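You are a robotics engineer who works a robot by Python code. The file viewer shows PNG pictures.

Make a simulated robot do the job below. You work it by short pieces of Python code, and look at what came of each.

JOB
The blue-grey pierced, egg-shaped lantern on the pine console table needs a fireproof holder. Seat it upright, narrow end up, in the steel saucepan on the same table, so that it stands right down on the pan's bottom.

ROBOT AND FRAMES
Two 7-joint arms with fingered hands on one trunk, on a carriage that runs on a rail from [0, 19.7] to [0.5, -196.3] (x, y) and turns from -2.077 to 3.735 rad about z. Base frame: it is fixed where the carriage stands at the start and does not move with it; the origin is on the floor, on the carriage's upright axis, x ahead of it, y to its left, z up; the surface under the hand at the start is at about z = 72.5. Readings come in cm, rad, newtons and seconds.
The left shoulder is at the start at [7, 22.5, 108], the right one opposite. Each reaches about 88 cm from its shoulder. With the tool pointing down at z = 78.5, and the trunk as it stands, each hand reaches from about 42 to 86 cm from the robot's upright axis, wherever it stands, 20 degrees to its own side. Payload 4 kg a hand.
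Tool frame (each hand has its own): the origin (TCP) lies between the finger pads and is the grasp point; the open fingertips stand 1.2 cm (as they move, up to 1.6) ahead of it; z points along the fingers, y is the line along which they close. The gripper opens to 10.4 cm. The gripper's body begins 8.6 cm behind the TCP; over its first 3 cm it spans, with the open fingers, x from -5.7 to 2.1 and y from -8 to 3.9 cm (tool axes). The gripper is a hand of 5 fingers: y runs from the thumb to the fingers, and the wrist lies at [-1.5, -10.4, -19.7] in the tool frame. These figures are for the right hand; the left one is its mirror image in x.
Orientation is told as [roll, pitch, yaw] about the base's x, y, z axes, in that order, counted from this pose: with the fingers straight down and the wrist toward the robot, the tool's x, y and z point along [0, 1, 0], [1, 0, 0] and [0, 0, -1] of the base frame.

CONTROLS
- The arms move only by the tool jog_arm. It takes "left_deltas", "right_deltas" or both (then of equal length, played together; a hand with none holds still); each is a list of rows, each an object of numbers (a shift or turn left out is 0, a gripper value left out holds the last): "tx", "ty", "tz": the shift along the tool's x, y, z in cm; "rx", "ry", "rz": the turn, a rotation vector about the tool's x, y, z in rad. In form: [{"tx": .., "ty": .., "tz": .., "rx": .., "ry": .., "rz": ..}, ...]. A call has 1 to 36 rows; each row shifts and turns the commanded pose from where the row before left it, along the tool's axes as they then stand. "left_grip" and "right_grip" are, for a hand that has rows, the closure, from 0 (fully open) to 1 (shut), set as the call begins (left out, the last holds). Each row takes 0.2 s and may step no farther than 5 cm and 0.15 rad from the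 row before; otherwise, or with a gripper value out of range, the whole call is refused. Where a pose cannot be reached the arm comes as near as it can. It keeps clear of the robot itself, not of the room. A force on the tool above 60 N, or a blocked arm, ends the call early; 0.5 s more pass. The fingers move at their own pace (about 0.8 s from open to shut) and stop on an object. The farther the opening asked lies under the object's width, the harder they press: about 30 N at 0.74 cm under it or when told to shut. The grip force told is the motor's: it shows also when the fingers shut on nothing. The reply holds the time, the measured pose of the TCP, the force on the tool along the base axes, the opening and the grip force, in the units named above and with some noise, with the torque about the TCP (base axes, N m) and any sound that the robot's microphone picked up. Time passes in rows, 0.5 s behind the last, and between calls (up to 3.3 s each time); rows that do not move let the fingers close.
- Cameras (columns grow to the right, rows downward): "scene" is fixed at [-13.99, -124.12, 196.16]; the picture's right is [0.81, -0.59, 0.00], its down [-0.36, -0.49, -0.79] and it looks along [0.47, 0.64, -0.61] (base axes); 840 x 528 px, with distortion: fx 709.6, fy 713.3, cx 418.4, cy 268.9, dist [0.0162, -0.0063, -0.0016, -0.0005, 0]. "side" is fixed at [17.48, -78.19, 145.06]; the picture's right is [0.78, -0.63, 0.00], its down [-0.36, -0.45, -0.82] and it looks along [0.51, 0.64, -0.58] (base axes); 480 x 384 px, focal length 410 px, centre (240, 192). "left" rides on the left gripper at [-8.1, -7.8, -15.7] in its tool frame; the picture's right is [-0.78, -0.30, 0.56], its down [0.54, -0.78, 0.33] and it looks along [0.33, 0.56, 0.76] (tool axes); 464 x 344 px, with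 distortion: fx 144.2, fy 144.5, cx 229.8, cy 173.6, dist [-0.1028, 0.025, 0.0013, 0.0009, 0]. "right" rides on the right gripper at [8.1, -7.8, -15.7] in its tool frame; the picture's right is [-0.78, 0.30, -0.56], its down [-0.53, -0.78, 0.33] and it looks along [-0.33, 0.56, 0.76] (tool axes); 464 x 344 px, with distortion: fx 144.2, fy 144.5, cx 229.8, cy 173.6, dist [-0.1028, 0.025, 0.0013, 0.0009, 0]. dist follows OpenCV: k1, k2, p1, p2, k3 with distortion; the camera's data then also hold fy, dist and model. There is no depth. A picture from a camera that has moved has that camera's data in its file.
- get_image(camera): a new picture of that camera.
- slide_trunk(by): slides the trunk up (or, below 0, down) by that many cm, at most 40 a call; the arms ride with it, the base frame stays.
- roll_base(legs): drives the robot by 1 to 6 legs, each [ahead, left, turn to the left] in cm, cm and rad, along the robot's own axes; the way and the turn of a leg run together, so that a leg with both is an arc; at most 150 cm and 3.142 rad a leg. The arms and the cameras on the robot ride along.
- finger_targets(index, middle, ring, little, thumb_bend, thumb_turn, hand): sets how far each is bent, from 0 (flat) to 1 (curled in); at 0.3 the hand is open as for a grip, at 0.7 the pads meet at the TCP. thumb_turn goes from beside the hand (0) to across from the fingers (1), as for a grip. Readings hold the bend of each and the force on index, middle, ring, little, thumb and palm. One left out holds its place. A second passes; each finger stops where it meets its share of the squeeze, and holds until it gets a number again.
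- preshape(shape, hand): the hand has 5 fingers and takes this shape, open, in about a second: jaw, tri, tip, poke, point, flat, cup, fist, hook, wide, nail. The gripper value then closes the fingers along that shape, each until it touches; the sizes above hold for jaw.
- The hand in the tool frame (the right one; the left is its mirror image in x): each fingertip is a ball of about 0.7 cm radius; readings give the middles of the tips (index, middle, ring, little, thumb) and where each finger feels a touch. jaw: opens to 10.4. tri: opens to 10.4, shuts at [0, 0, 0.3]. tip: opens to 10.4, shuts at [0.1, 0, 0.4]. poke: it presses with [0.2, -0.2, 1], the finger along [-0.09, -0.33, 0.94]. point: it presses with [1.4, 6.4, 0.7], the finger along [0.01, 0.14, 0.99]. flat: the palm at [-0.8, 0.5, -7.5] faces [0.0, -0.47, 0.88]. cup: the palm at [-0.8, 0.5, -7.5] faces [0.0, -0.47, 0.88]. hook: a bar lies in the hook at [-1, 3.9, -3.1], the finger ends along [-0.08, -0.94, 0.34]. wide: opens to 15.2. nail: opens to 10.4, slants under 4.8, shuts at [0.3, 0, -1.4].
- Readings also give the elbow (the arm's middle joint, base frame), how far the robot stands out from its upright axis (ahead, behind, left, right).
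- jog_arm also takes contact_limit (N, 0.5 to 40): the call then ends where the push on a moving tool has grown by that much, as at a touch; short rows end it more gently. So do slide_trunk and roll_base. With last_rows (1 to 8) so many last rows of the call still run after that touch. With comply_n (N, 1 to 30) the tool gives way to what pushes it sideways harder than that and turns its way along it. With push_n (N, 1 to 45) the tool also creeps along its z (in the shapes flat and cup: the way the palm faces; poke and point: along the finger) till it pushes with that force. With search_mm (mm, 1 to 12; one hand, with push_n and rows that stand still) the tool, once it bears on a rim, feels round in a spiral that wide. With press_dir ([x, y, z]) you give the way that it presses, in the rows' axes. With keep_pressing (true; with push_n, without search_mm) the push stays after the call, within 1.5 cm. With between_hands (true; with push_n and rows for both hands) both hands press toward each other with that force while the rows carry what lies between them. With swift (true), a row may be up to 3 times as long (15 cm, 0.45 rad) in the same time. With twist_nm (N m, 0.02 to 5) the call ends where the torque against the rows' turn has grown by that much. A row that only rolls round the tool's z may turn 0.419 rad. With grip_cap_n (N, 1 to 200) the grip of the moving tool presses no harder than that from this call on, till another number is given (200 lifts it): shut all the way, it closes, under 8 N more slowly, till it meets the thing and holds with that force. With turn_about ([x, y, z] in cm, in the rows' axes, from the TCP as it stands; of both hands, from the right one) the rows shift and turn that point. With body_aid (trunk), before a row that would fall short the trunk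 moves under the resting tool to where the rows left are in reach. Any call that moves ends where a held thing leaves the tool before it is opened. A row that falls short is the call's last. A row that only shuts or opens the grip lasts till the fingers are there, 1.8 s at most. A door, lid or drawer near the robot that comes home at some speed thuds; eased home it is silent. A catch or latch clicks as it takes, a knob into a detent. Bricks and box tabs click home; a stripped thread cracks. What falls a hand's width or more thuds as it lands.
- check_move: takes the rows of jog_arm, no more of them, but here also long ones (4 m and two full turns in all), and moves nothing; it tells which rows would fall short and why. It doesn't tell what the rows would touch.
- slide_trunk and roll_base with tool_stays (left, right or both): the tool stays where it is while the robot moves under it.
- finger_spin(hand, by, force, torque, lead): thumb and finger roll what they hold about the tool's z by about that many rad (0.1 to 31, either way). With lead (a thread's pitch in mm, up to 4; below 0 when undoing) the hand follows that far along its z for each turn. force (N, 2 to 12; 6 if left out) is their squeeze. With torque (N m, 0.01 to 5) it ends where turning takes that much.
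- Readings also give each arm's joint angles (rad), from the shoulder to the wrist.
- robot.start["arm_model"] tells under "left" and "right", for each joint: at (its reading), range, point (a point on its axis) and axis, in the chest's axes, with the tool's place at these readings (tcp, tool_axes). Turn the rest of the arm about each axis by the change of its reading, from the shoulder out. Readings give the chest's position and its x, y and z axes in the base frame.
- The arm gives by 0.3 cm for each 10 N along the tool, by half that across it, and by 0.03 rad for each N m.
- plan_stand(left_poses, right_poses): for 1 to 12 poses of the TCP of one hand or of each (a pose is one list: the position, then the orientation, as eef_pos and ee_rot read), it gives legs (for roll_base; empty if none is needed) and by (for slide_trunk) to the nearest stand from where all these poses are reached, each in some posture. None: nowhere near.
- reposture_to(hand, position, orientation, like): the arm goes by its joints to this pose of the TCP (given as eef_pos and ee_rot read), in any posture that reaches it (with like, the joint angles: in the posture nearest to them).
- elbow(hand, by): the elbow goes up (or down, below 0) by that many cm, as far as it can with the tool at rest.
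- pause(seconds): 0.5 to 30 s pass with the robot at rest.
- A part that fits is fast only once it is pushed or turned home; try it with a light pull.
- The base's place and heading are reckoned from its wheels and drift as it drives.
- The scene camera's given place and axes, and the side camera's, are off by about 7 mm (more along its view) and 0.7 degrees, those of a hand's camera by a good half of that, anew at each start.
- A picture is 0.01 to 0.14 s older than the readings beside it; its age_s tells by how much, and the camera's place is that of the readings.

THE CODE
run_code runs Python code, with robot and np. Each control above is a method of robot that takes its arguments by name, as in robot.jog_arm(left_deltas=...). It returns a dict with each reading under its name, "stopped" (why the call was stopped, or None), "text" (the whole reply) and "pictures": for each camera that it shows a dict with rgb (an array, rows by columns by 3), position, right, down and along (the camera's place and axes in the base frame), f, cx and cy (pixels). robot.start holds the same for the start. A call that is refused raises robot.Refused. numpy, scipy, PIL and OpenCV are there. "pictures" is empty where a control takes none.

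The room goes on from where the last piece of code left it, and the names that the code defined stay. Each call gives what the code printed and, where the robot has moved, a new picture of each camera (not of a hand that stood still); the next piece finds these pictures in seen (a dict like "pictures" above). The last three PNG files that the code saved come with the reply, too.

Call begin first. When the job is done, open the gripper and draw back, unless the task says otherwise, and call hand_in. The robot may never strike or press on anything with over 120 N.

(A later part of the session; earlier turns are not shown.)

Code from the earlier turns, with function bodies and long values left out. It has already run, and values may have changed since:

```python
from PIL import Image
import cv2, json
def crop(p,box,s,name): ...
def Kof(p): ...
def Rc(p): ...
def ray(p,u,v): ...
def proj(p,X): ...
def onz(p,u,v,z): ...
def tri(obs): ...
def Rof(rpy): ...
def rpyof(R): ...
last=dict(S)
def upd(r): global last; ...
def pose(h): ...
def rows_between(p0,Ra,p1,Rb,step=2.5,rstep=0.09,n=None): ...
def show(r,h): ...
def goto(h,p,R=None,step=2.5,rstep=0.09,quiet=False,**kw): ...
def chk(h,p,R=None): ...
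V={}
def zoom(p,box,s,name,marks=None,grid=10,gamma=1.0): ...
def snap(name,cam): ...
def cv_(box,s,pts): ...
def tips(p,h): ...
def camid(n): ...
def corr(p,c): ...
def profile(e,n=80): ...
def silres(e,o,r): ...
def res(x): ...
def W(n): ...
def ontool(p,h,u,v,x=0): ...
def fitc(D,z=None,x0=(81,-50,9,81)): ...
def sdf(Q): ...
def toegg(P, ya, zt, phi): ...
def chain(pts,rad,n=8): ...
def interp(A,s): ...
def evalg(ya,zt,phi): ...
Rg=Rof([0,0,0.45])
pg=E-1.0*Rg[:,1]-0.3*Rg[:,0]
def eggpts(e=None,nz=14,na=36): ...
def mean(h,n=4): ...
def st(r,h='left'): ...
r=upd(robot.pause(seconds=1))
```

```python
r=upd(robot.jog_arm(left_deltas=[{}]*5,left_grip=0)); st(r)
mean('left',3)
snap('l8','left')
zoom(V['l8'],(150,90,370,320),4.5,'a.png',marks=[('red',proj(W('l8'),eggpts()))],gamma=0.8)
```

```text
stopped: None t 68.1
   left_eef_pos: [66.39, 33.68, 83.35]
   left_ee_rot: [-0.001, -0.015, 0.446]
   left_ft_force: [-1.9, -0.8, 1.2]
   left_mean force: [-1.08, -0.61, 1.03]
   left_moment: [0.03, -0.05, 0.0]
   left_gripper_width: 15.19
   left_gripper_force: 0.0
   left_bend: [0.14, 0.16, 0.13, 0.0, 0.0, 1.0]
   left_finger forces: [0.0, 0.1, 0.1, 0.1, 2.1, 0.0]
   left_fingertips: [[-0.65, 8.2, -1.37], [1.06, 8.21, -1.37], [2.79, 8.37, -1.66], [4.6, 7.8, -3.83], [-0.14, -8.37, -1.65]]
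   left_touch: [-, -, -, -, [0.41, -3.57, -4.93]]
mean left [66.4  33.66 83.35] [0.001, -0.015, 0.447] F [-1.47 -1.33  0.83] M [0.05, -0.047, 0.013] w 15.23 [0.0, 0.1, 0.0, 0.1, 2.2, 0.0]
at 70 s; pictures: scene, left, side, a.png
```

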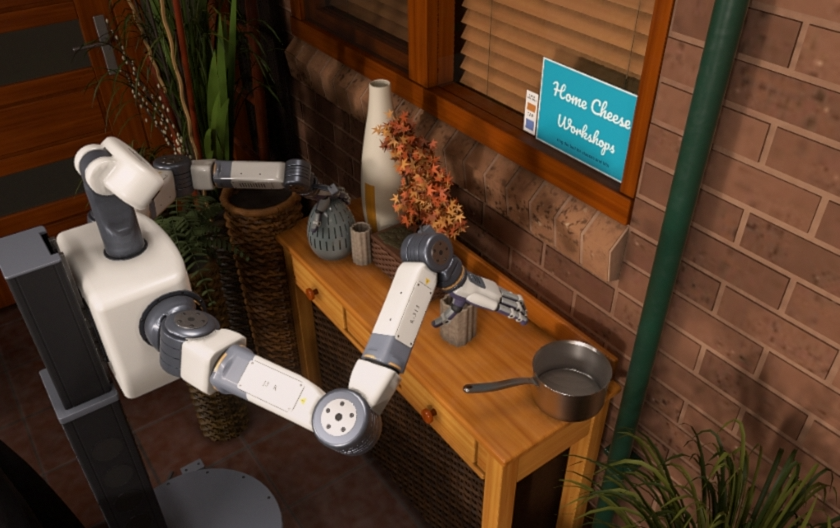

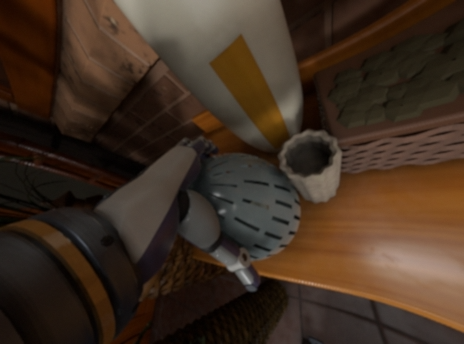

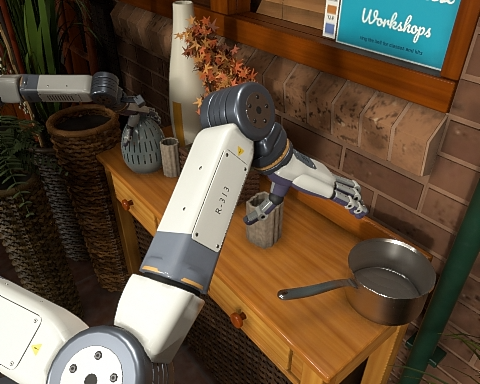

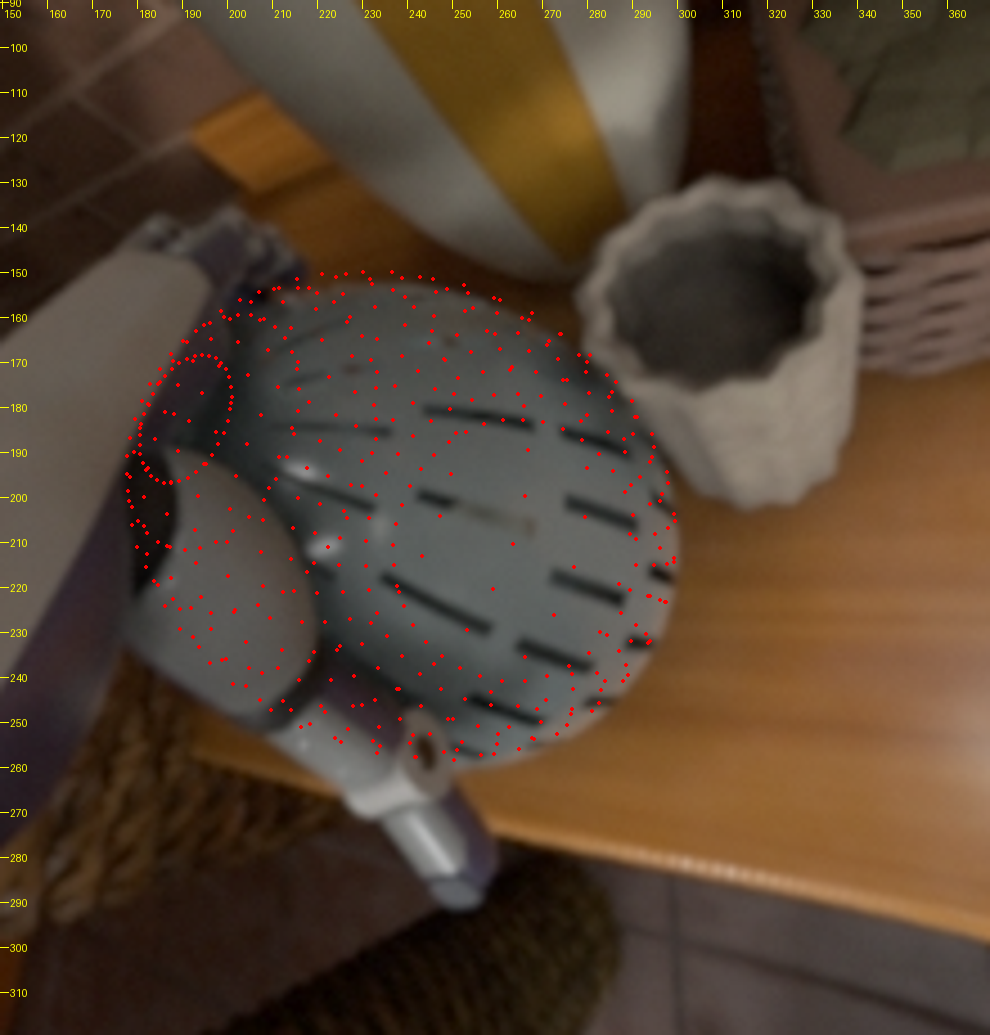

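```python
r=upd(robot.jog_arm(left_deltas=[{'tz':-0.1,'ty':-0.2}]*3)); st(r)
for tb,fb in ((0,0.1),(0.1,0.2),(0.2,0.25),(0.3,0.3),(0.4,0.4),(0.5,0.5)):
    r=upd(robot.finger_targets(hand='right',index=fb,middle=fb,ring=fb,little=fb,thumb_bend=tb,thumb_turn=1.0))
    print(tb,r['right_bend'],r['right_fingertips'])
    snap('rt%d'%(tb*10),'right')
ims=[cv2.resize(V['rt%d'%k]['rgb'][130:310,180:320],None,fx=2.3,fy=2.3,interpolation=cv2.INTER_CUBIC) for k in range(6)]
Image.fromarray(np.vstack([np.hstack(ims[:3]),np.hstack(ims[3:])])).save('a.png')
```

```text
stopped: None t 70.5
   left_eef_pos: [65.76, 33.24, 83.26]
   left_ee_rot: [-0.003, -0.007, 0.446]
   left_ft_force: [0.7, -0.2, -0.2]
   left_moment: [0.03, 0.01, -0.01]
   left_gripper_width: 15.23
   left_gripper_force: 0.1
   left_bend: [0.14, 0.16, 0.13, 0.0, 0.0, 1.0]
   left_finger forces: [0.0, 0.0, 0.0, 0.0, 0.0, 0.1]
   left_fingertips: [[-0.65, 8.2, -1.37], [1.06, 8.21, -1.37], [2.79, 8.37, -1.66], [4.6, 7.8, -3.83], [-0.04, -8.26, -1.49]]
0 [0.09, 0.13, 0.11, 0.1, 0.02, 0.95] [[1.04, 8.63, -1.26], [-1.08, 8.79, -0.48], [-3.04, 8.69, -1.3], [-4.97, 7.11, -2.98], [0.18, -7.74, -0.66]]
0.1 [0.21, 0.2, 0.2, 0.22, 0.14, 0.95] [[0.77, 7.31, -0.4], [-1.15, 7.65, 0.0], [-2.87, 7.3, -0.45], [-4.63, 6.48, -2.36], [0.08, -7.33, -0.31]]
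0.2 [0.26, 0.25, 0.25, 0.26, 0.23, 0.97] [[0.73, 6.66, -0.02], [-1.15, 6.79, 0.23], [-2.77, 6.71, -0.24], [-4.44, 6.05, -2.07], [-0.02, -6.81, -0.22]]
0.3 [0.3, 0.3, 0.3, 0.3, 0.34, 0.97] [[0.57, 5.89, 0.27], [-1.13, 5.91, 0.45], [-2.84, 6.0, -0.03], [-4.26, 5.79, -1.94], [0.02, -5.95, 0.1]]
0.4 [0.4, 0.4, 0.4, 0.41, 0.42, 0.98] [[0.69, 4.58, 0.38], [-1.09, 4.58, 0.32], [-2.68, 4.67, -0.03], [-4.26, 4.85, -1.5], [-0.02, -4.69, 0.19]]
0.5 [0.5, 0.5, 0.5, 0.5, 0.5, 1.0] [[0.64, 3.29, 0.36], [-1.14, 3.34, 0.37], [-2.69, 3.42, -0.02], [-4.34, 3.64, -1.32], [0.08, -3.45, 0.37]]
at 77 s; pictures: scene, right, left, side, a.png
```

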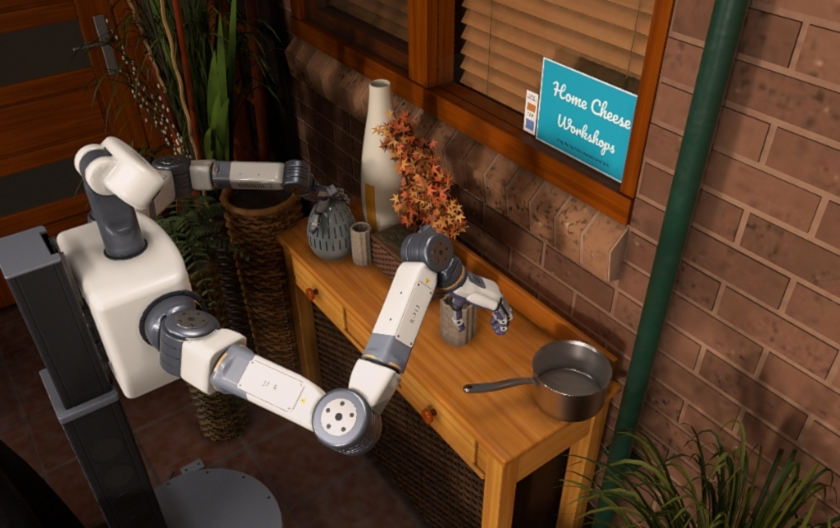

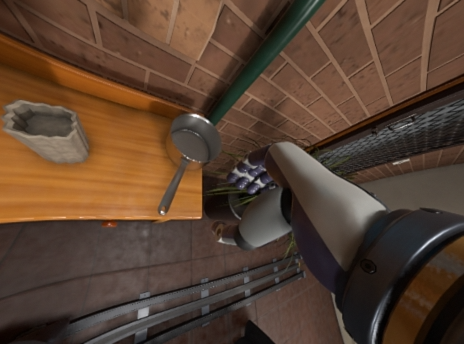

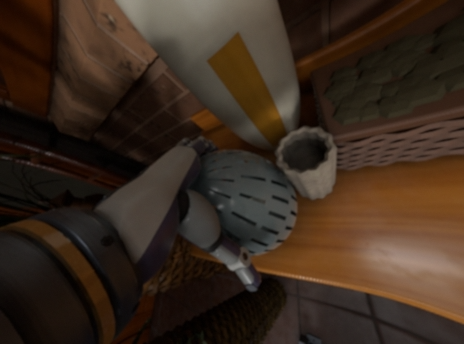

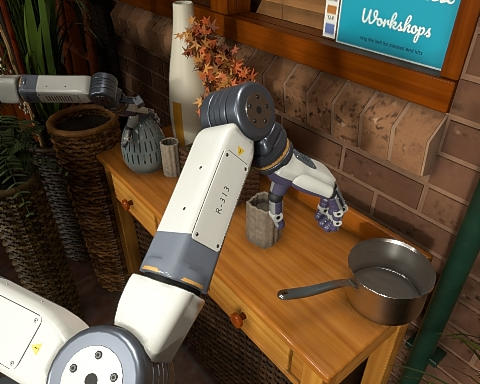

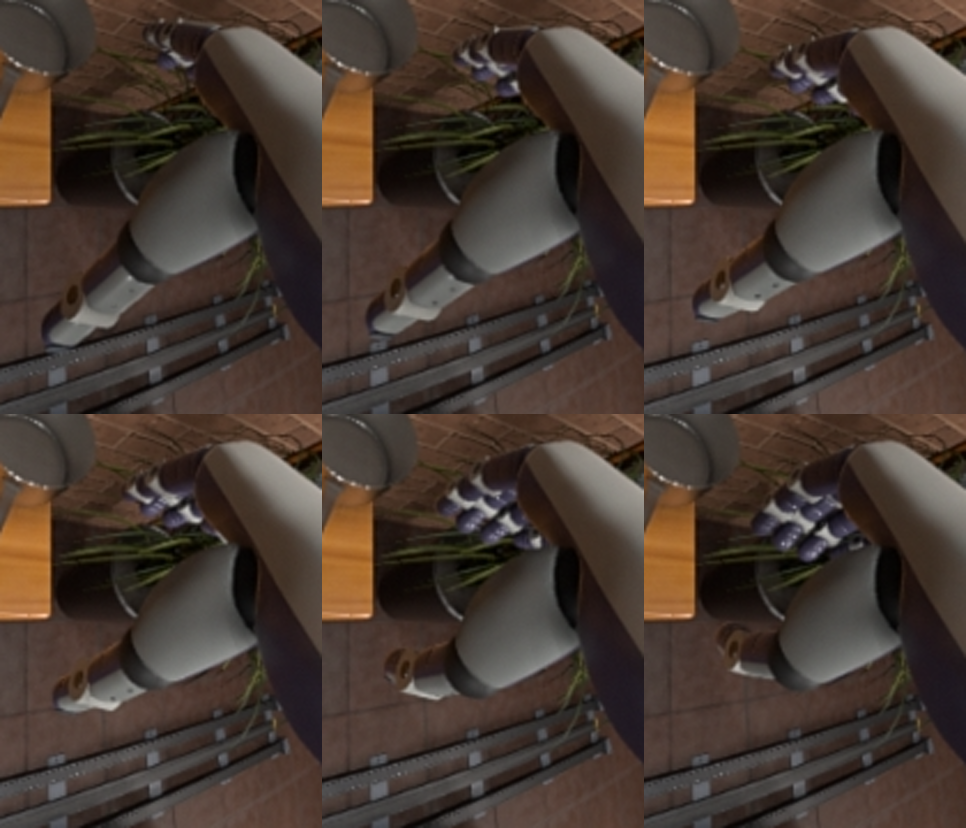

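```python
r=upd(robot.preshape(shape='jaw',hand='right'))
r=upd(robot.finger_targets(hand='left',index=0.13,middle=0.15,ring=0.15,little=0.15,thumb_bend=0.24,thumb_turn=1.0)); st(r)
r=upd(robot.finger_targets(hand='left',index=0.16,middle=0.18,ring=0.19,little=0.22,thumb_bend=0.29,thumb_turn=1.0)); st(r)
```

```text
stopped: None t 79.0
   left_eef_pos: [66.02, 33.29, 83.31]
   left_ee_rot: [-0.003, -0.005, 0.446]
   left_ft_force: [0.3, 0.7, 0.8]
   left_mean force: [0.3, 0.23, -0.06]
   left_moment: [-0.02, -0.01, -0.02]
   left_gripper_width: 12.95
   left_gripper_force: 1.0
   left_bend: [0.16, 0.18, 0.15, 0.12, 0.26, 0.95]
   left_finger forces: [2.4, 0.1, 0.0, 0.0, 0.9, 0.0]
   left_fingertips: [[-0.88, 7.87, -0.96], [1.11, 8.07, -0.57], [2.96, 8.08, -1.0], [4.82, 6.9, -2.77], [-0.79, -6.45, -0.03]]
   left_touch: [[-0.92, 4.73, -4.88], -, -, -, [-0.62, -4.75, -2.3]]
stopped: None t 80.1
   left_eef_pos: [65.79, 33.34, 83.43]
   left_ee_rot: [-0.001, -0.009, 0.446]
   left_ft_force: [-1.0, -1.2, 2.1]
   left_mean force: [-0.51, -1.69, 1.7]
   left_moment: [0.08, -0.06, 0.06]
   left_gripper_width: 12.65
   left_gripper_force: 4.8
   left_bend: [0.16, 0.18, 0.18, 0.21, 0.08, 1.0]
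   left_finger forces: [2.4, 1.2, 0.2, 0.0, 4.7, 0.1]
   left_fingertips: [[-0.9, 7.97, -0.91], [1.03, 7.95, -0.4], [2.91, 7.58, -0.54], [4.62, 6.37, -2.37], [0.22, -6.1, -0.04]]
   left_touch: [[-0.84, 4.78, -4.78], [1.11, 7.42, -0.31], -, -, [0.11, -4.5, -2.45]]
at 80 s; pictures: scene, right, left, side
```

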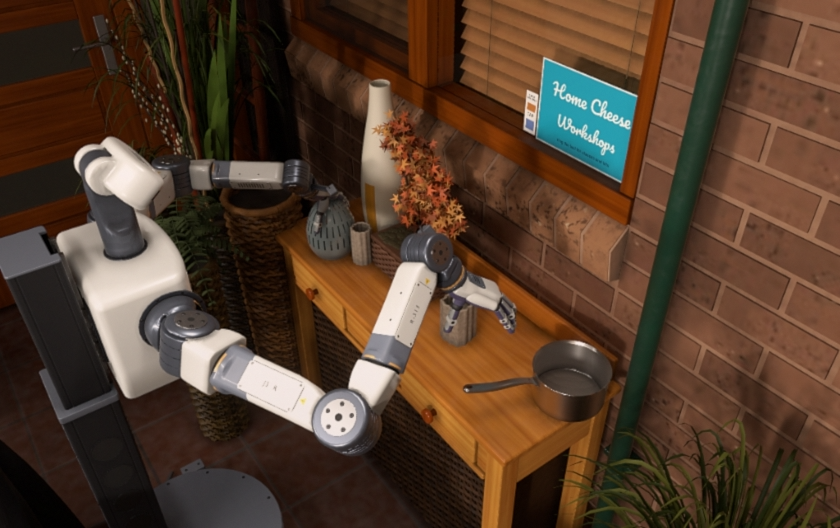

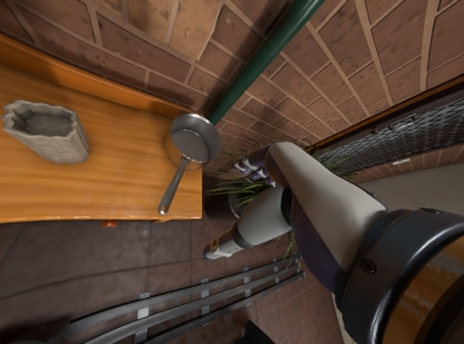

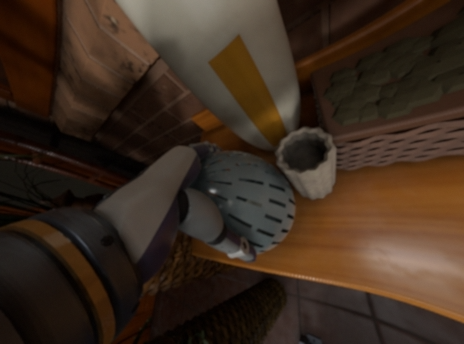

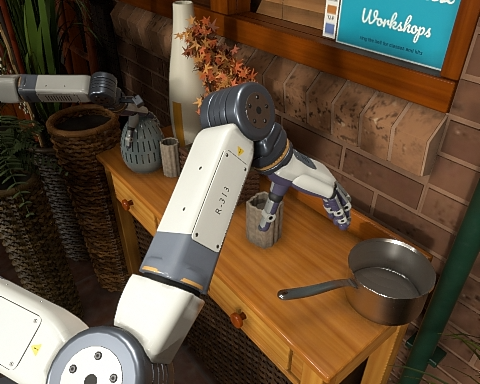

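```python
r=upd(robot.preshape(shape='wide',hand='left')); 
r=upd(robot.jog_arm(left_deltas=[{'tz':-0.25},{'tz':-0.25},{'tz':-0.25},{'ty':0.3},{'ty':0.3},{'ty':0.25}],left_grip=0)); st(r)
mean('left',3)
snap('l9','left')
zoom(V['l9'],(150,90,370,320),4.5,'a.png',marks=[('red',proj(W('l9'),eggpts()))],gamma=0.8)
r=upd(robot.jog_arm(left_deltas=[{}]*8,left_grip=1,grip_cap_n=7)); st(r)
```

```text
stopped: stopped in row 1 (left hand): the held thing left the tool; the commanded pose is now the measured one t 81.6
   left_eef_pos: [65.83, 33.41, 83.24]
   left_ee_rot: [-0.003, -0.005, 0.446]
   left_ft_force: [0.3, 0.8, 0.1]
   left_moment: [0.0, 0.0, -0.03]
   left_gripper_width: 15.14
   left_gripper_force: 0.0
   left_bend: [0.14, 0.16, 0.13, 0.0, 0.0, 1.0]
   left_finger forces: [0.0, 0.1, 0.0, 0.1, 0.1, 0.1]
   left_fingertips: [[-0.61, 8.32, -1.44], [1.09, 8.32, -1.38], [2.69, 8.39, -1.67], [4.71, 7.81, -3.82], [0.01, -8.34, -1.45]]
mean left [65.83 33.41 83.23] [-0.003, -0.005, 0.446] F [ 0.2  -0.57  0.03] M [-0.007, -0.003, -0.003] w 15.14 [0.1, 0.1, 0.1, 0.0, 0.0, 0.0]
stopped: None t 87.1
   left_eef_pos: [65.86, 33.42, 83.25]
   left_ee_rot: [-0.001, -0.007, 0.446]
   left_ft_force: [1.4, 0.1, 0.8]
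   left_mean force: [1.32, 0.54, 0.82]
   left_moment: [0.03, 0.0, 0.04]
   left_gripper_width: 13.77
   left_gripper_force: 7.0
   left_bend: [0.19, 0.2, 0.21, 0.11, 0.02, 1.0]
   left_finger forces: [0.6, 1.5, 0.8, 0.0, 1.4, 0.1]
   left_fingertips: [[-0.59, 7.7, -1.01], [1.07, 7.7, -0.82], [2.77, 7.41, -0.92], [4.38, 7.16, -2.92], [0.01, -6.29, -0.19]]
   left_touch: [[-0.52, 7.11, -0.8], [1.11, 7.14, -0.6], [2.64, 6.83, -0.6], -, [0.58, -3.13, -4.7]]
at 87 s; pictures: scene, left, side, a.png
```

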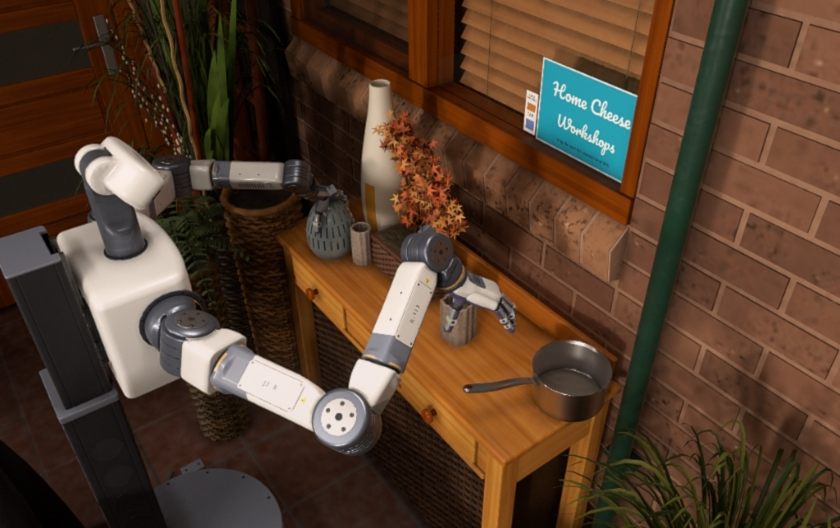

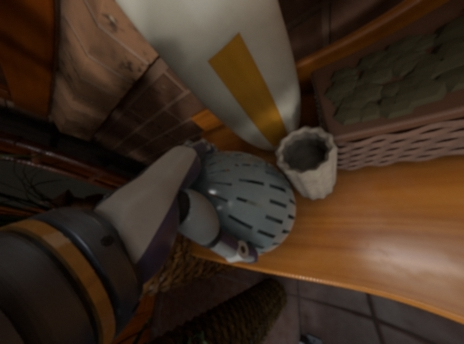

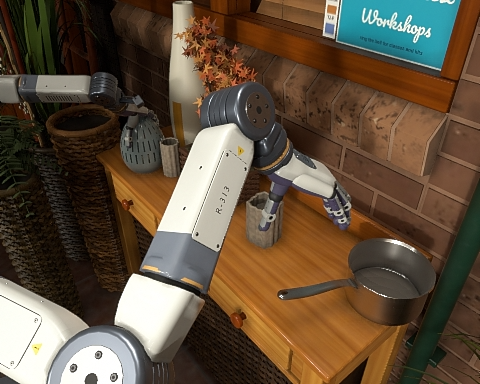

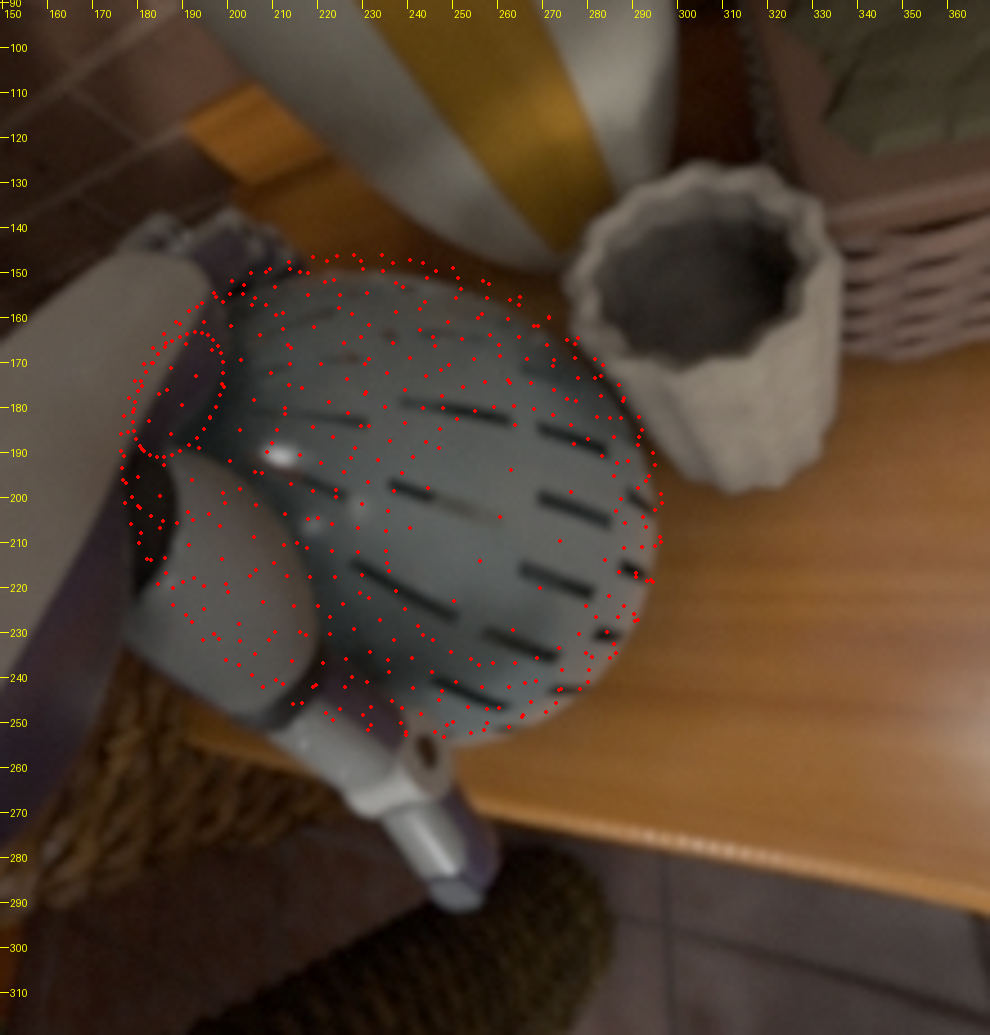

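```python
r=upd(robot.jog_arm(left_deltas=[{}]*5,left_grip=0)); print(r['stopped'])
r=upd(robot.jog_arm(left_deltas=[{'tz':-0.3},{'tz':-0.3},{'tz':-0.3},{'ty':0.25,'tx':0.15},{'ty':0.25,'tx':0.1}])); print(r['stopped'])
if not r['stopped']:
    mean('left',3)
    snap('l9','left')
    r=upd(robot.jog_arm(left_deltas=[{}]*8,left_grip=1,grip_cap_n=7)); st(r)
    r=upd(robot.pause(seconds=1)); st(r)
    snap('l10','left')
    zoom(V['l10'],(150,90,370,320),4.5,'a.png',marks=[('red',proj(W('l10'),eggpts()))],gamma=0.8)
```

```text
None
None
mean left [66.05 33.74 84.11] [-0.003, -0.005, 0.446] F [-0.03  0.3   0.3 ] M [-0.003, -0.003, -0.017] w 15.16 [0.0, 0.0, 0.0, 0.0, 0.0, 0.0]
stopped: None t 95.7
   left_eef_pos: [66.1, 33.76, 84.17]
   left_ee_rot: [-0.003, -0.011, 0.446]
   left_ft_force: [0.4, 0.1, 1.6]
   left_mean force: [0.56, 0.53, 0.83]
   left_moment: [0.03, -0.08, -0.04]
   left_gripper_width: 12.15
   left_gripper_force: 7.2
   left_bend: [0.24, 0.24, 0.26, 0.25, 0.05, 0.98]
   left_finger forces: [3.4, 2.6, 1.4, 0.0, 5.6, 0.1]
   left_fingertips: [[-0.62, 6.97, -0.38], [1.07, 7.15, -0.28], [2.82, 6.61, -0.38], [4.32, 6.16, -2.36], [-0.01, -6.38, 0.04]]
   left_touch: [[-0.56, 6.5, -0.2], [1.07, 6.55, -0.11], [2.63, 6.06, -0.24], -, [-0.07, -5.75, 0.22]]
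stopped: None t 96.7
   left_eef_pos: [66.09, 33.75, 84.17]
   left_ee_rot: [-0.003, -0.01, 0.445]
   left_ft_force: [0.3, 1.1, 1.2]
   left_mean force: [0.84, 0.68, 1.56]
   left_moment: [0.04, -0.1, 0.01]
   left_gripper_width: 12.17
   left_gripper_force: 7.0
   left_bend: [0.24, 0.23, 0.25, 0.25, 0.05, 0.98]
   left_finger forces: [3.6, 2.7, 1.4, 0.0, 6.2, 0.0]
   left_fingertips: [[-0.62, 6.97, -0.38], [1.07, 7.15, -0.28], [2.65, 6.75, -0.39], [4.32, 6.16, -2.36], [-0.01, -6.38, 0.04]]
   left_touch: [[-0.65, 6.52, -0.2], [1.09, 6.62, -0.18], [2.59, 6.22, -0.16], -, [0.02, -5.69, 0.18]]
at 97 s; pictures: scene, left, side, a.png
```

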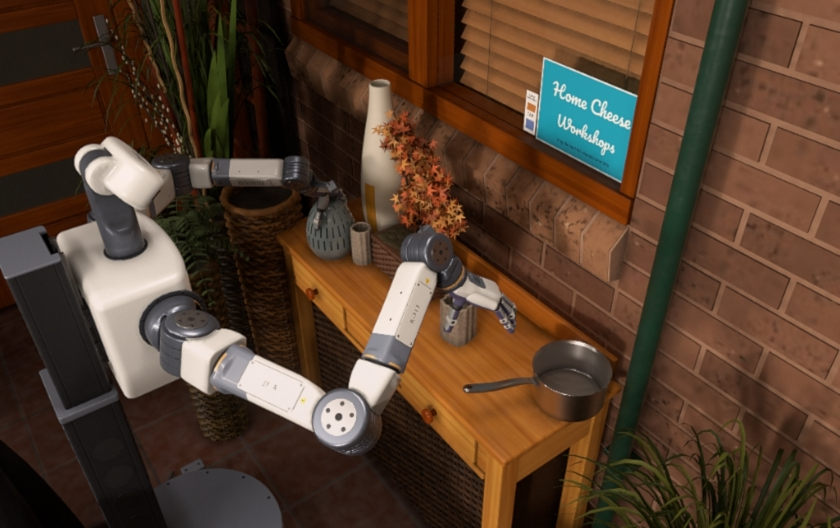

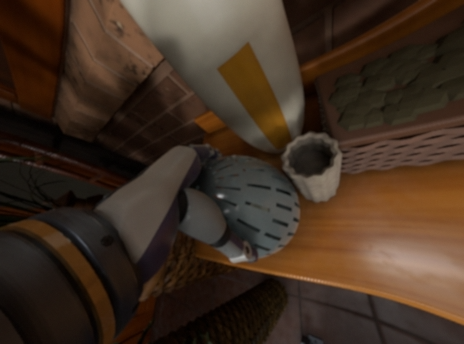

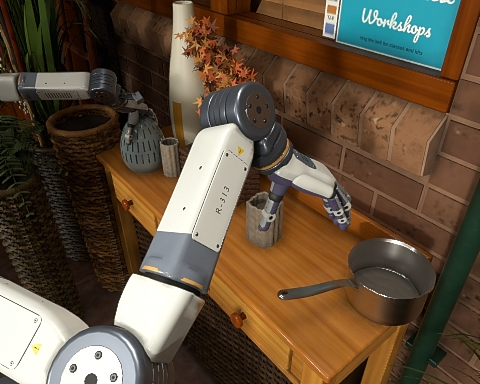

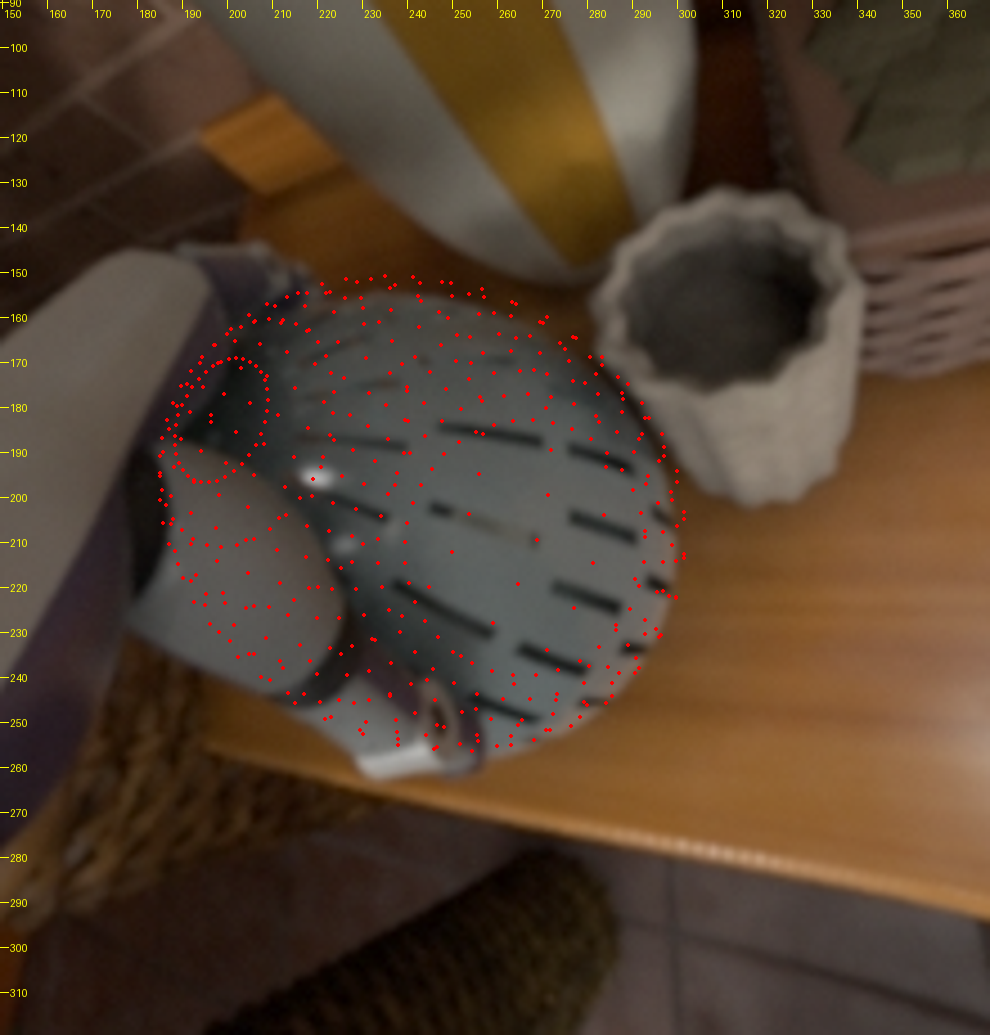

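```python
r=upd(robot.jog_arm(left_deltas=[{}]*6,left_grip=1,grip_cap_n=20)); st(r)
r=upd(robot.jog_arm(left_deltas=[{'tz':-0.15}]*8+[{}]*3)); st(r)
snap('l11','left')
r=upd(robot.pause(seconds=3)); st(r)
snap('l12','left'); snap('sd12','side')
zoom(V['l12'],(150,90,370,320),4.5,'a.png',gamma=0.8)
zoom(V['sd12'],(80,70,200,190),8,'b.png',gamma=0.8)
```

```text
stopped: None t 98.0
   left_eef_pos: [66.06, 33.73, 84.22]
   left_ee_rot: [-0.002, -0.009, 0.445]
   left_ft_force: [-0.6, -1.4, 2.7]
   left_mean force: [-0.26, 0.11, 2.15]
   left_moment: [0.03, -0.04, -0.03]
   left_gripper_width: 12.24
   left_gripper_force: 19.8
   left_bend: [0.24, 0.24, 0.26, 0.25, 0.02, 0.98]
   left_finger forces: [8.1, 5.9, 3.3, 0.0, 16.8, 0.0]
   left_fingertips: [[-0.62, 6.97, -0.38], [1.07, 7.15, -0.28], [2.76, 6.67, -0.31], [4.32, 6.16, -2.36], [0.03, -6.06, -0.04]]
   left_touch: [[-0.61, 6.56, -0.22], [1.05, 6.68, -0.08], [2.61, 6.17, -0.25], -, [0.02, -5.71, 0.18]]
stopped: None t 100.3
   left_eef_pos: [66.32, 33.89, 85.32]
   left_ee_rot: [-0.005, -0.005, 0.446]
   left_ft_force: [-0.3, 1.0, -5.4]
   left_mean force: [0.3, -0.03, -4.86]
   left_moment: [0.0, 0.03, 0.02]
   left_gripper_width: 12.2
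   left_gripper_force: 20.2
   left_bend: [0.24, 0.24, 0.26, 0.25, 0.04, 0.98]
   left_finger forces: [8.0, 5.3, 3.2, 0.0, 16.2, 0.1]
   left_fingertips: [[-0.61, 6.86, -0.41], [1.11, 6.94, -0.29], [2.76, 6.67, -0.31], [4.32, 6.16, -2.36], [0.06, -6.01, -0.02]]
   left_touch: [[-0.59, 6.53, -0.24], [1.11, 6.56, -0.1], [2.65, 6.24, -0.05], -, [-0.01, -5.68, 0.17]]
stopped: None t 103.3
   left_eef_pos: [66.32, 33.89, 85.31]
   left_ee_rot: [-0.005, -0.005, 0.446]
   left_ft_force: [0.0, -0.2, -5.7]
   left_mean force: [0.08, -0.15, -5.41]
   left_moment: [-0.03, 0.04, -0.01]
   left_gripper_width: 12.19
   left_gripper_force: 20.2
   left_bend: [0.24, 0.24, 0.26, 0.25, 0.04, 0.98]
   left_finger forces: [7.8, 5.6, 3.0, 0.1, 16.2, 0.1]
   left_fingertips: [[-0.61, 6.86, -0.41], [1.11, 6.94, -0.29], [2.86, 6.54, -0.28], [4.32, 6.16, -2.36], [0.06, -6.01, -0.02]]
   left_touch: [[-0.58, 6.49, -0.19], [1.09, 6.61, -0.06], [2.54, 6.06, 0.0], -, [-0.05, -5.39, 0.21]]
at 103 s; pictures: scene, left, side, a.png, b.png
```

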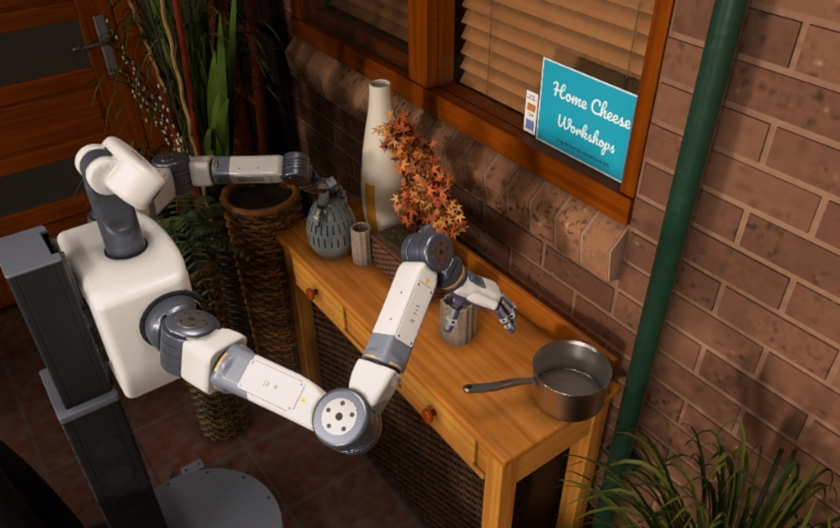

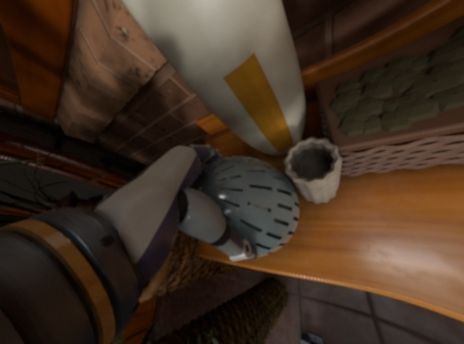

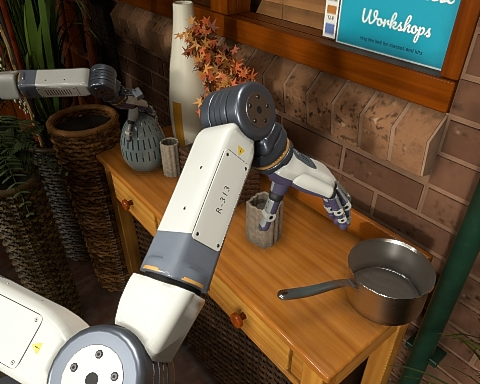

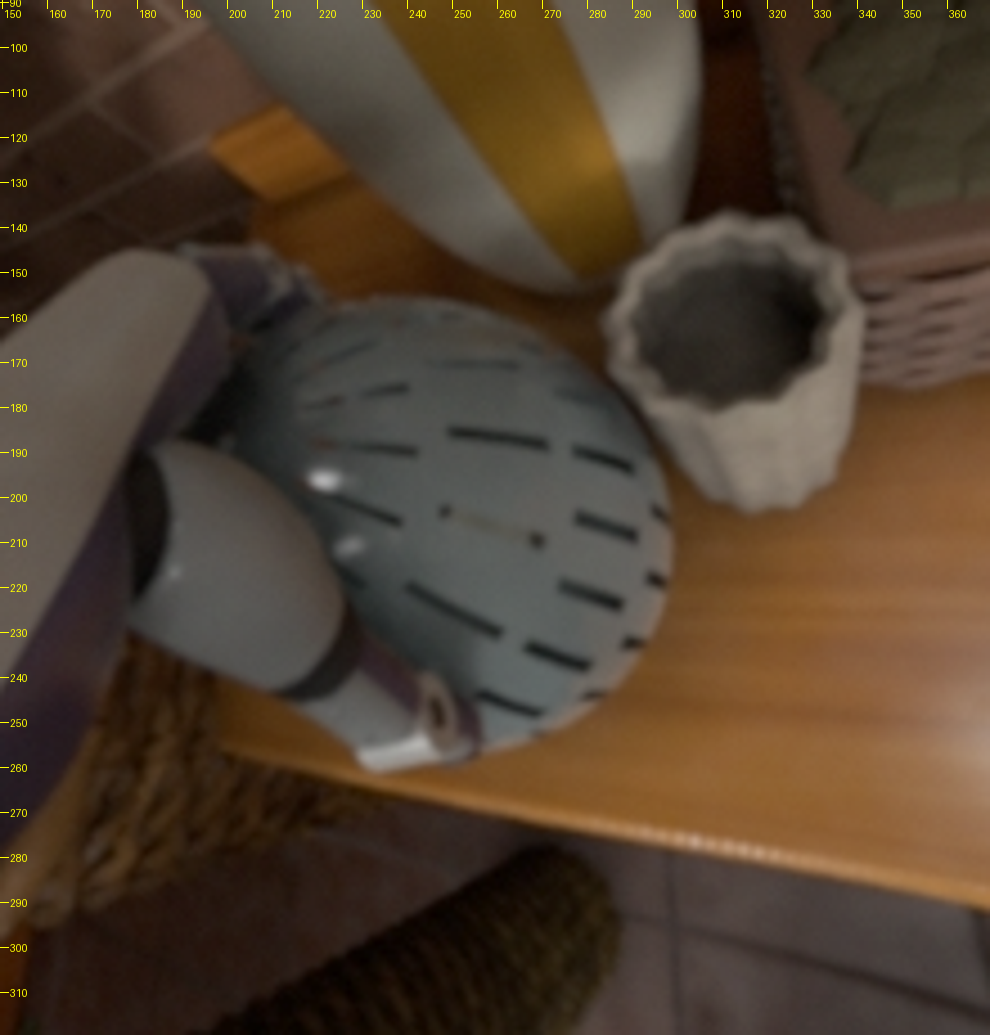

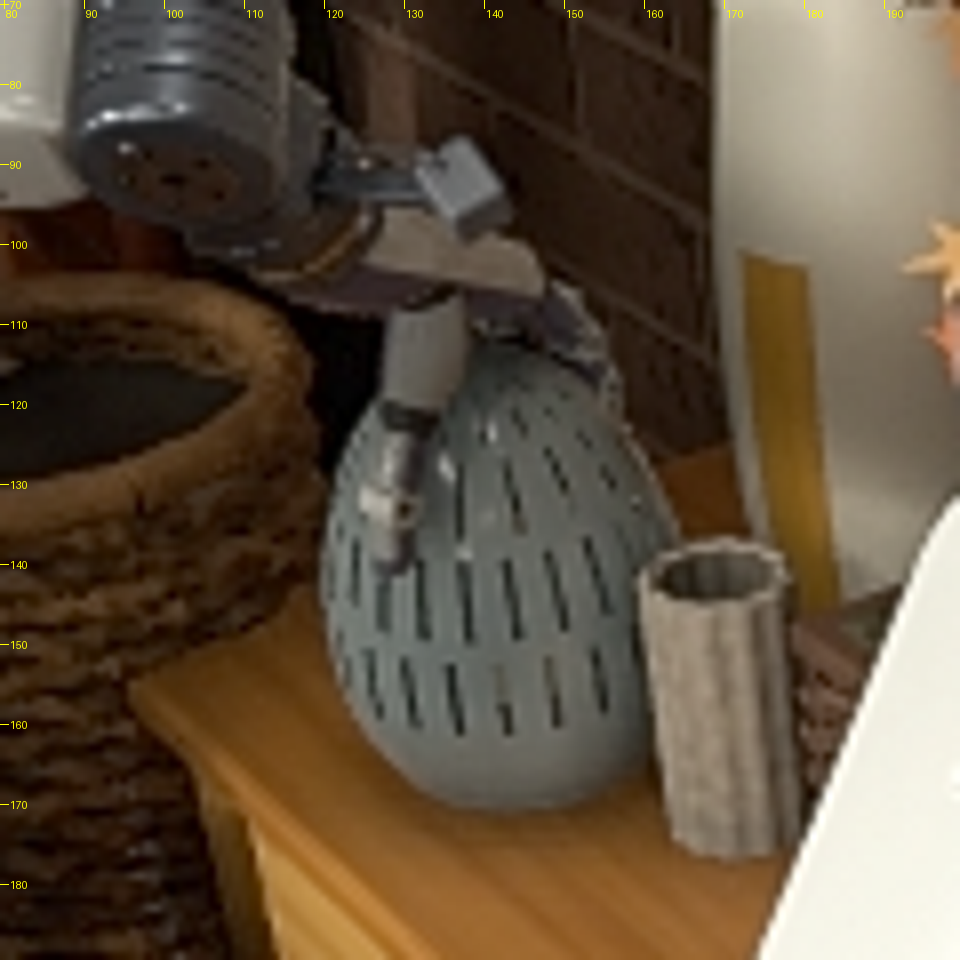

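```python
def gray(p): return cv2.GaussianBlur(cv2.cvtColor(p['rgb'],cv2.COLOR_RGB2GRAY).astype(np.float32),(0,0),0.8)
def slip(a,b,box=(240,178,290,242)):
    A=gray(V[a]);B=gray(V[b])
    A=A/cv2.GaussianBlur(A,(0,0),5);B=B/cv2.GaussianBlur(B,(0,0),5)
    s=6;m=12
    T=cv2.resize(A[box[1]:box[3],box[0]:box[2]],None,fx=s,fy=s,interpolation=cv2.INTER_CUBIC)
    I=cv2.resize(B[box[1]-m:box[3]+m,box[0]-m:box[2]+m],None,fx=s,fy=s,interpolation=cv2.INTER_CUBIC)
    R_=cv2.matchTemplate(I,T,cv2.TM_CCOEFF_NORMED);_,mx,_,loc=cv2.minMaxLoc(R_)
    return round(loc[0]/s-m,2),round(loc[1]/s-m,2),round(mx,2)
print('10->11',slip('l10','l11'),'11->12',slip('l11','l12'))
for i in range(3):
    r=upd(robot.pause(seconds=5)); snap('lh%d'%i,'left')
    print(r['time_s'],r['left_gripper_width'],r['left_mean force'],r['left_finger forces'],slip('l12','lh%d'%i))
st(r)
```

```text
10->11 (0.83, -0.17, 0.93) 11->12 (0.17, 0.0, 0.99)
108.3 12.18 [0.03, -0.03, -5.31] [7.7, 5.5, 3.2, 0.0, 16.2, 0.1] (0.0, 0.17, 0.98)
113.3 12.18 [0.02, 0.07, -5.29] [7.7, 5.4, 2.9, 0.0, 16.0, 0.1] (0.0, 0.0, 0.99)
118.3 12.12 [-0.02, -0.04, -5.46] [7.4, 5.1, 3.2, 0.0, 15.5, 0.1] (0.5, -0.33, 0.98)
stopped: None t 118.3
   left_eef_pos: [66.32, 33.89, 85.31]
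   left_ee_rot: [-0.005, -0.005, 0.446]
   left_ft_force: [0.7, -0.2, -6.0]
   left_mean force: [-0.02, -0.04, -5.46]
   left_moment: [-0.05, 0.05, -0.01]
   left_gripper_width: 12.12
   left_gripper_force: 19.8
   left_bend: [0.24, 0.24, 0.26, 0.25, 0.06, 0.98]
   left_finger forces: [7.4, 5.1, 3.2, 0.0, 15.5, 0.1]
   left_fingertips: [[-0.61, 6.91, -0.31], [1.1, 7.03, -0.17], [2.75, 6.54, -0.27], [4.32, 6.16, -2.36], [0.0, -5.9, 0.03]]
   left_touch: [[-0.6, 6.41, -0.2], [1.12, 6.62, -0.13], [2.52, 5.99, -0.11], -, [0.09, -5.5, 0.14]]
at 118 s; pictures: scene, side
```

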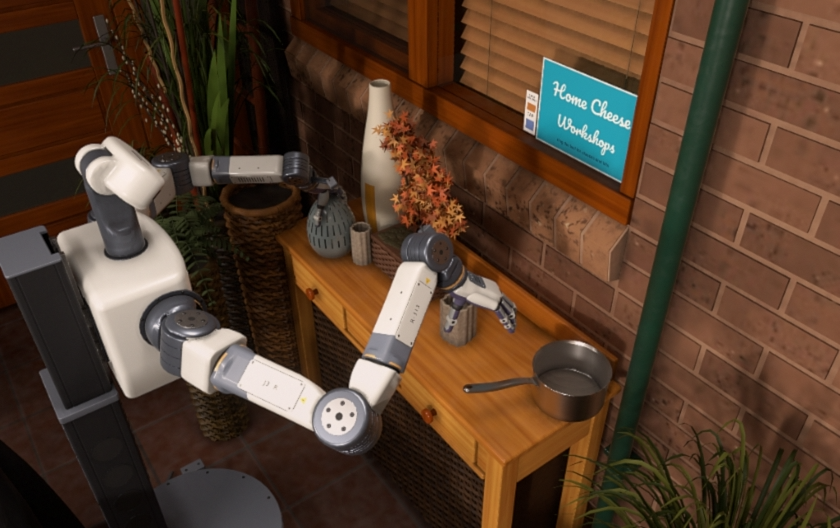

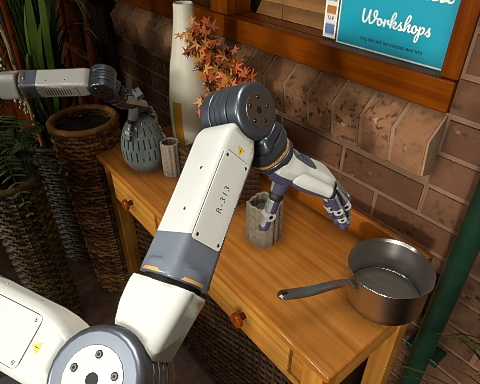

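```python
def brief(r,ref,nm):
    snap(nm,'left'); print(r['stopped'],r['time_s'],r['left_eef_pos'],'w',r['left_gripper_width'],'g',r['left_gripper_force'],'F',r.get('left_mean force',r['left_ft_force']),r['left_finger forces'],'slip',slip(ref,nm))
r=upd(robot.jog_arm(left_deltas=[{}]*5,left_grip=1,grip_cap_n=32)); brief(r,'l12','t1')
r=upd(robot.jog_arm(left_deltas=[{'tz':-1.0},{},{'tz':1.0},{},{'tx':1.5},{},{'tx':-1.5},{},{'ty':-1.5},{},{'ty':1.5},{},{},{}])); brief(r,'l12','t2')
for i in range(2):
    r=upd(robot.pause(seconds=6)); brief(r,'l12','t%d'%(i+3))
r=upd(robot.jog_arm(left_deltas=[{'tz':0.1}]*14,contact_limit=4)); brief(r,'l12','t5')
st(r)
zoom(V['sc2'],(540,190,680,330),7,'a.png',gamma=0.8)
zoom(V['sd2'],(350,80,480,210),7,'b.png',gamma=0.8)
zoom(V['r1'],(80,0,280,140),5,'c.png',gamma=0.8)
```

```text
None 120.1 [66.15, 33.75, 85.47] w 11.92 g 29.7 F [-0.09, 0.02, -5.57] [12.1, 8.1, 5.0, 0.0, 25.0, 0.0] slip (0.5, -0.83, 0.97)
None 123.0 [66.01, 33.61, 85.4] w 11.84 g 30.1 F [0.36, 0.12, -5.18] [11.9, 7.8, 5.0, 0.2, 24.4, 0.1] slip (0.67, -0.67, 0.96)
None 129.0 [65.99, 33.61, 85.41] w 11.84 g 30.1 F [-0.04, -0.09, -5.52] [12.5, 8.1, 4.5, 0.0, 24.7, 0.0] slip (0.67, -0.17, 0.95)
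None 135.0 [66.0, 33.61, 85.41] w 11.83 g 30.5 F [0.08, -0.03, -5.5] [12.1, 7.9, 4.4, 0.1, 24.4, 0.0] slip (0.67, 0.0, 0.96)
stopped in row 9 (left hand): the force on the tool changed by as much as was asked; the commanded pose now lies on the row's line, as far along as the tool got 137.3 [66.25, 33.75, 84.97] w 11.83 g 29.7 F [-0.1, -0.1, -3.4] [11.9, 7.7, 4.2, 0.0, 24.2, 0.1] slip (0.67, 0.0, 0.96)
stopped: stopped in row 9 (left hand): the force on the tool changed by as much as was asked; the commanded pose now lies on the row's line, as far along as the tool got t 137.3
   left_eef_pos: [66.25, 33.75, 84.97]
   left_ee_rot: [-0.002, -0.001, 0.447]
   left_ft_force: [-0.1, -0.1, -3.4]
   left_moment: [-0.06, 0.14, 0.03]
   left_gripper_width: 11.83
   left_gripper_force: 29.7
   left_bend: [0.25, 0.24, 0.27, 0.25, 0.38, 0.98]
   left_finger forces: [11.9, 7.7, 4.2, 0.0, 24.2, 0.1]
   left_fingertips: [[-0.61, 6.73, -0.41], [1.06, 6.87, -0.22], [2.72, 6.55, -0.19], [4.32, 6.16, -2.36], [0.09, -5.93, 0.02]]
   left_touch: [[-0.59, 6.35, -0.24], [1.11, 6.46, 0.01], [2.61, 5.91, -0.1], -, [-0.06, -5.46, 0.27]]
at 137 s; pictures: scene, left, side, a.png, b.png, c.png
```

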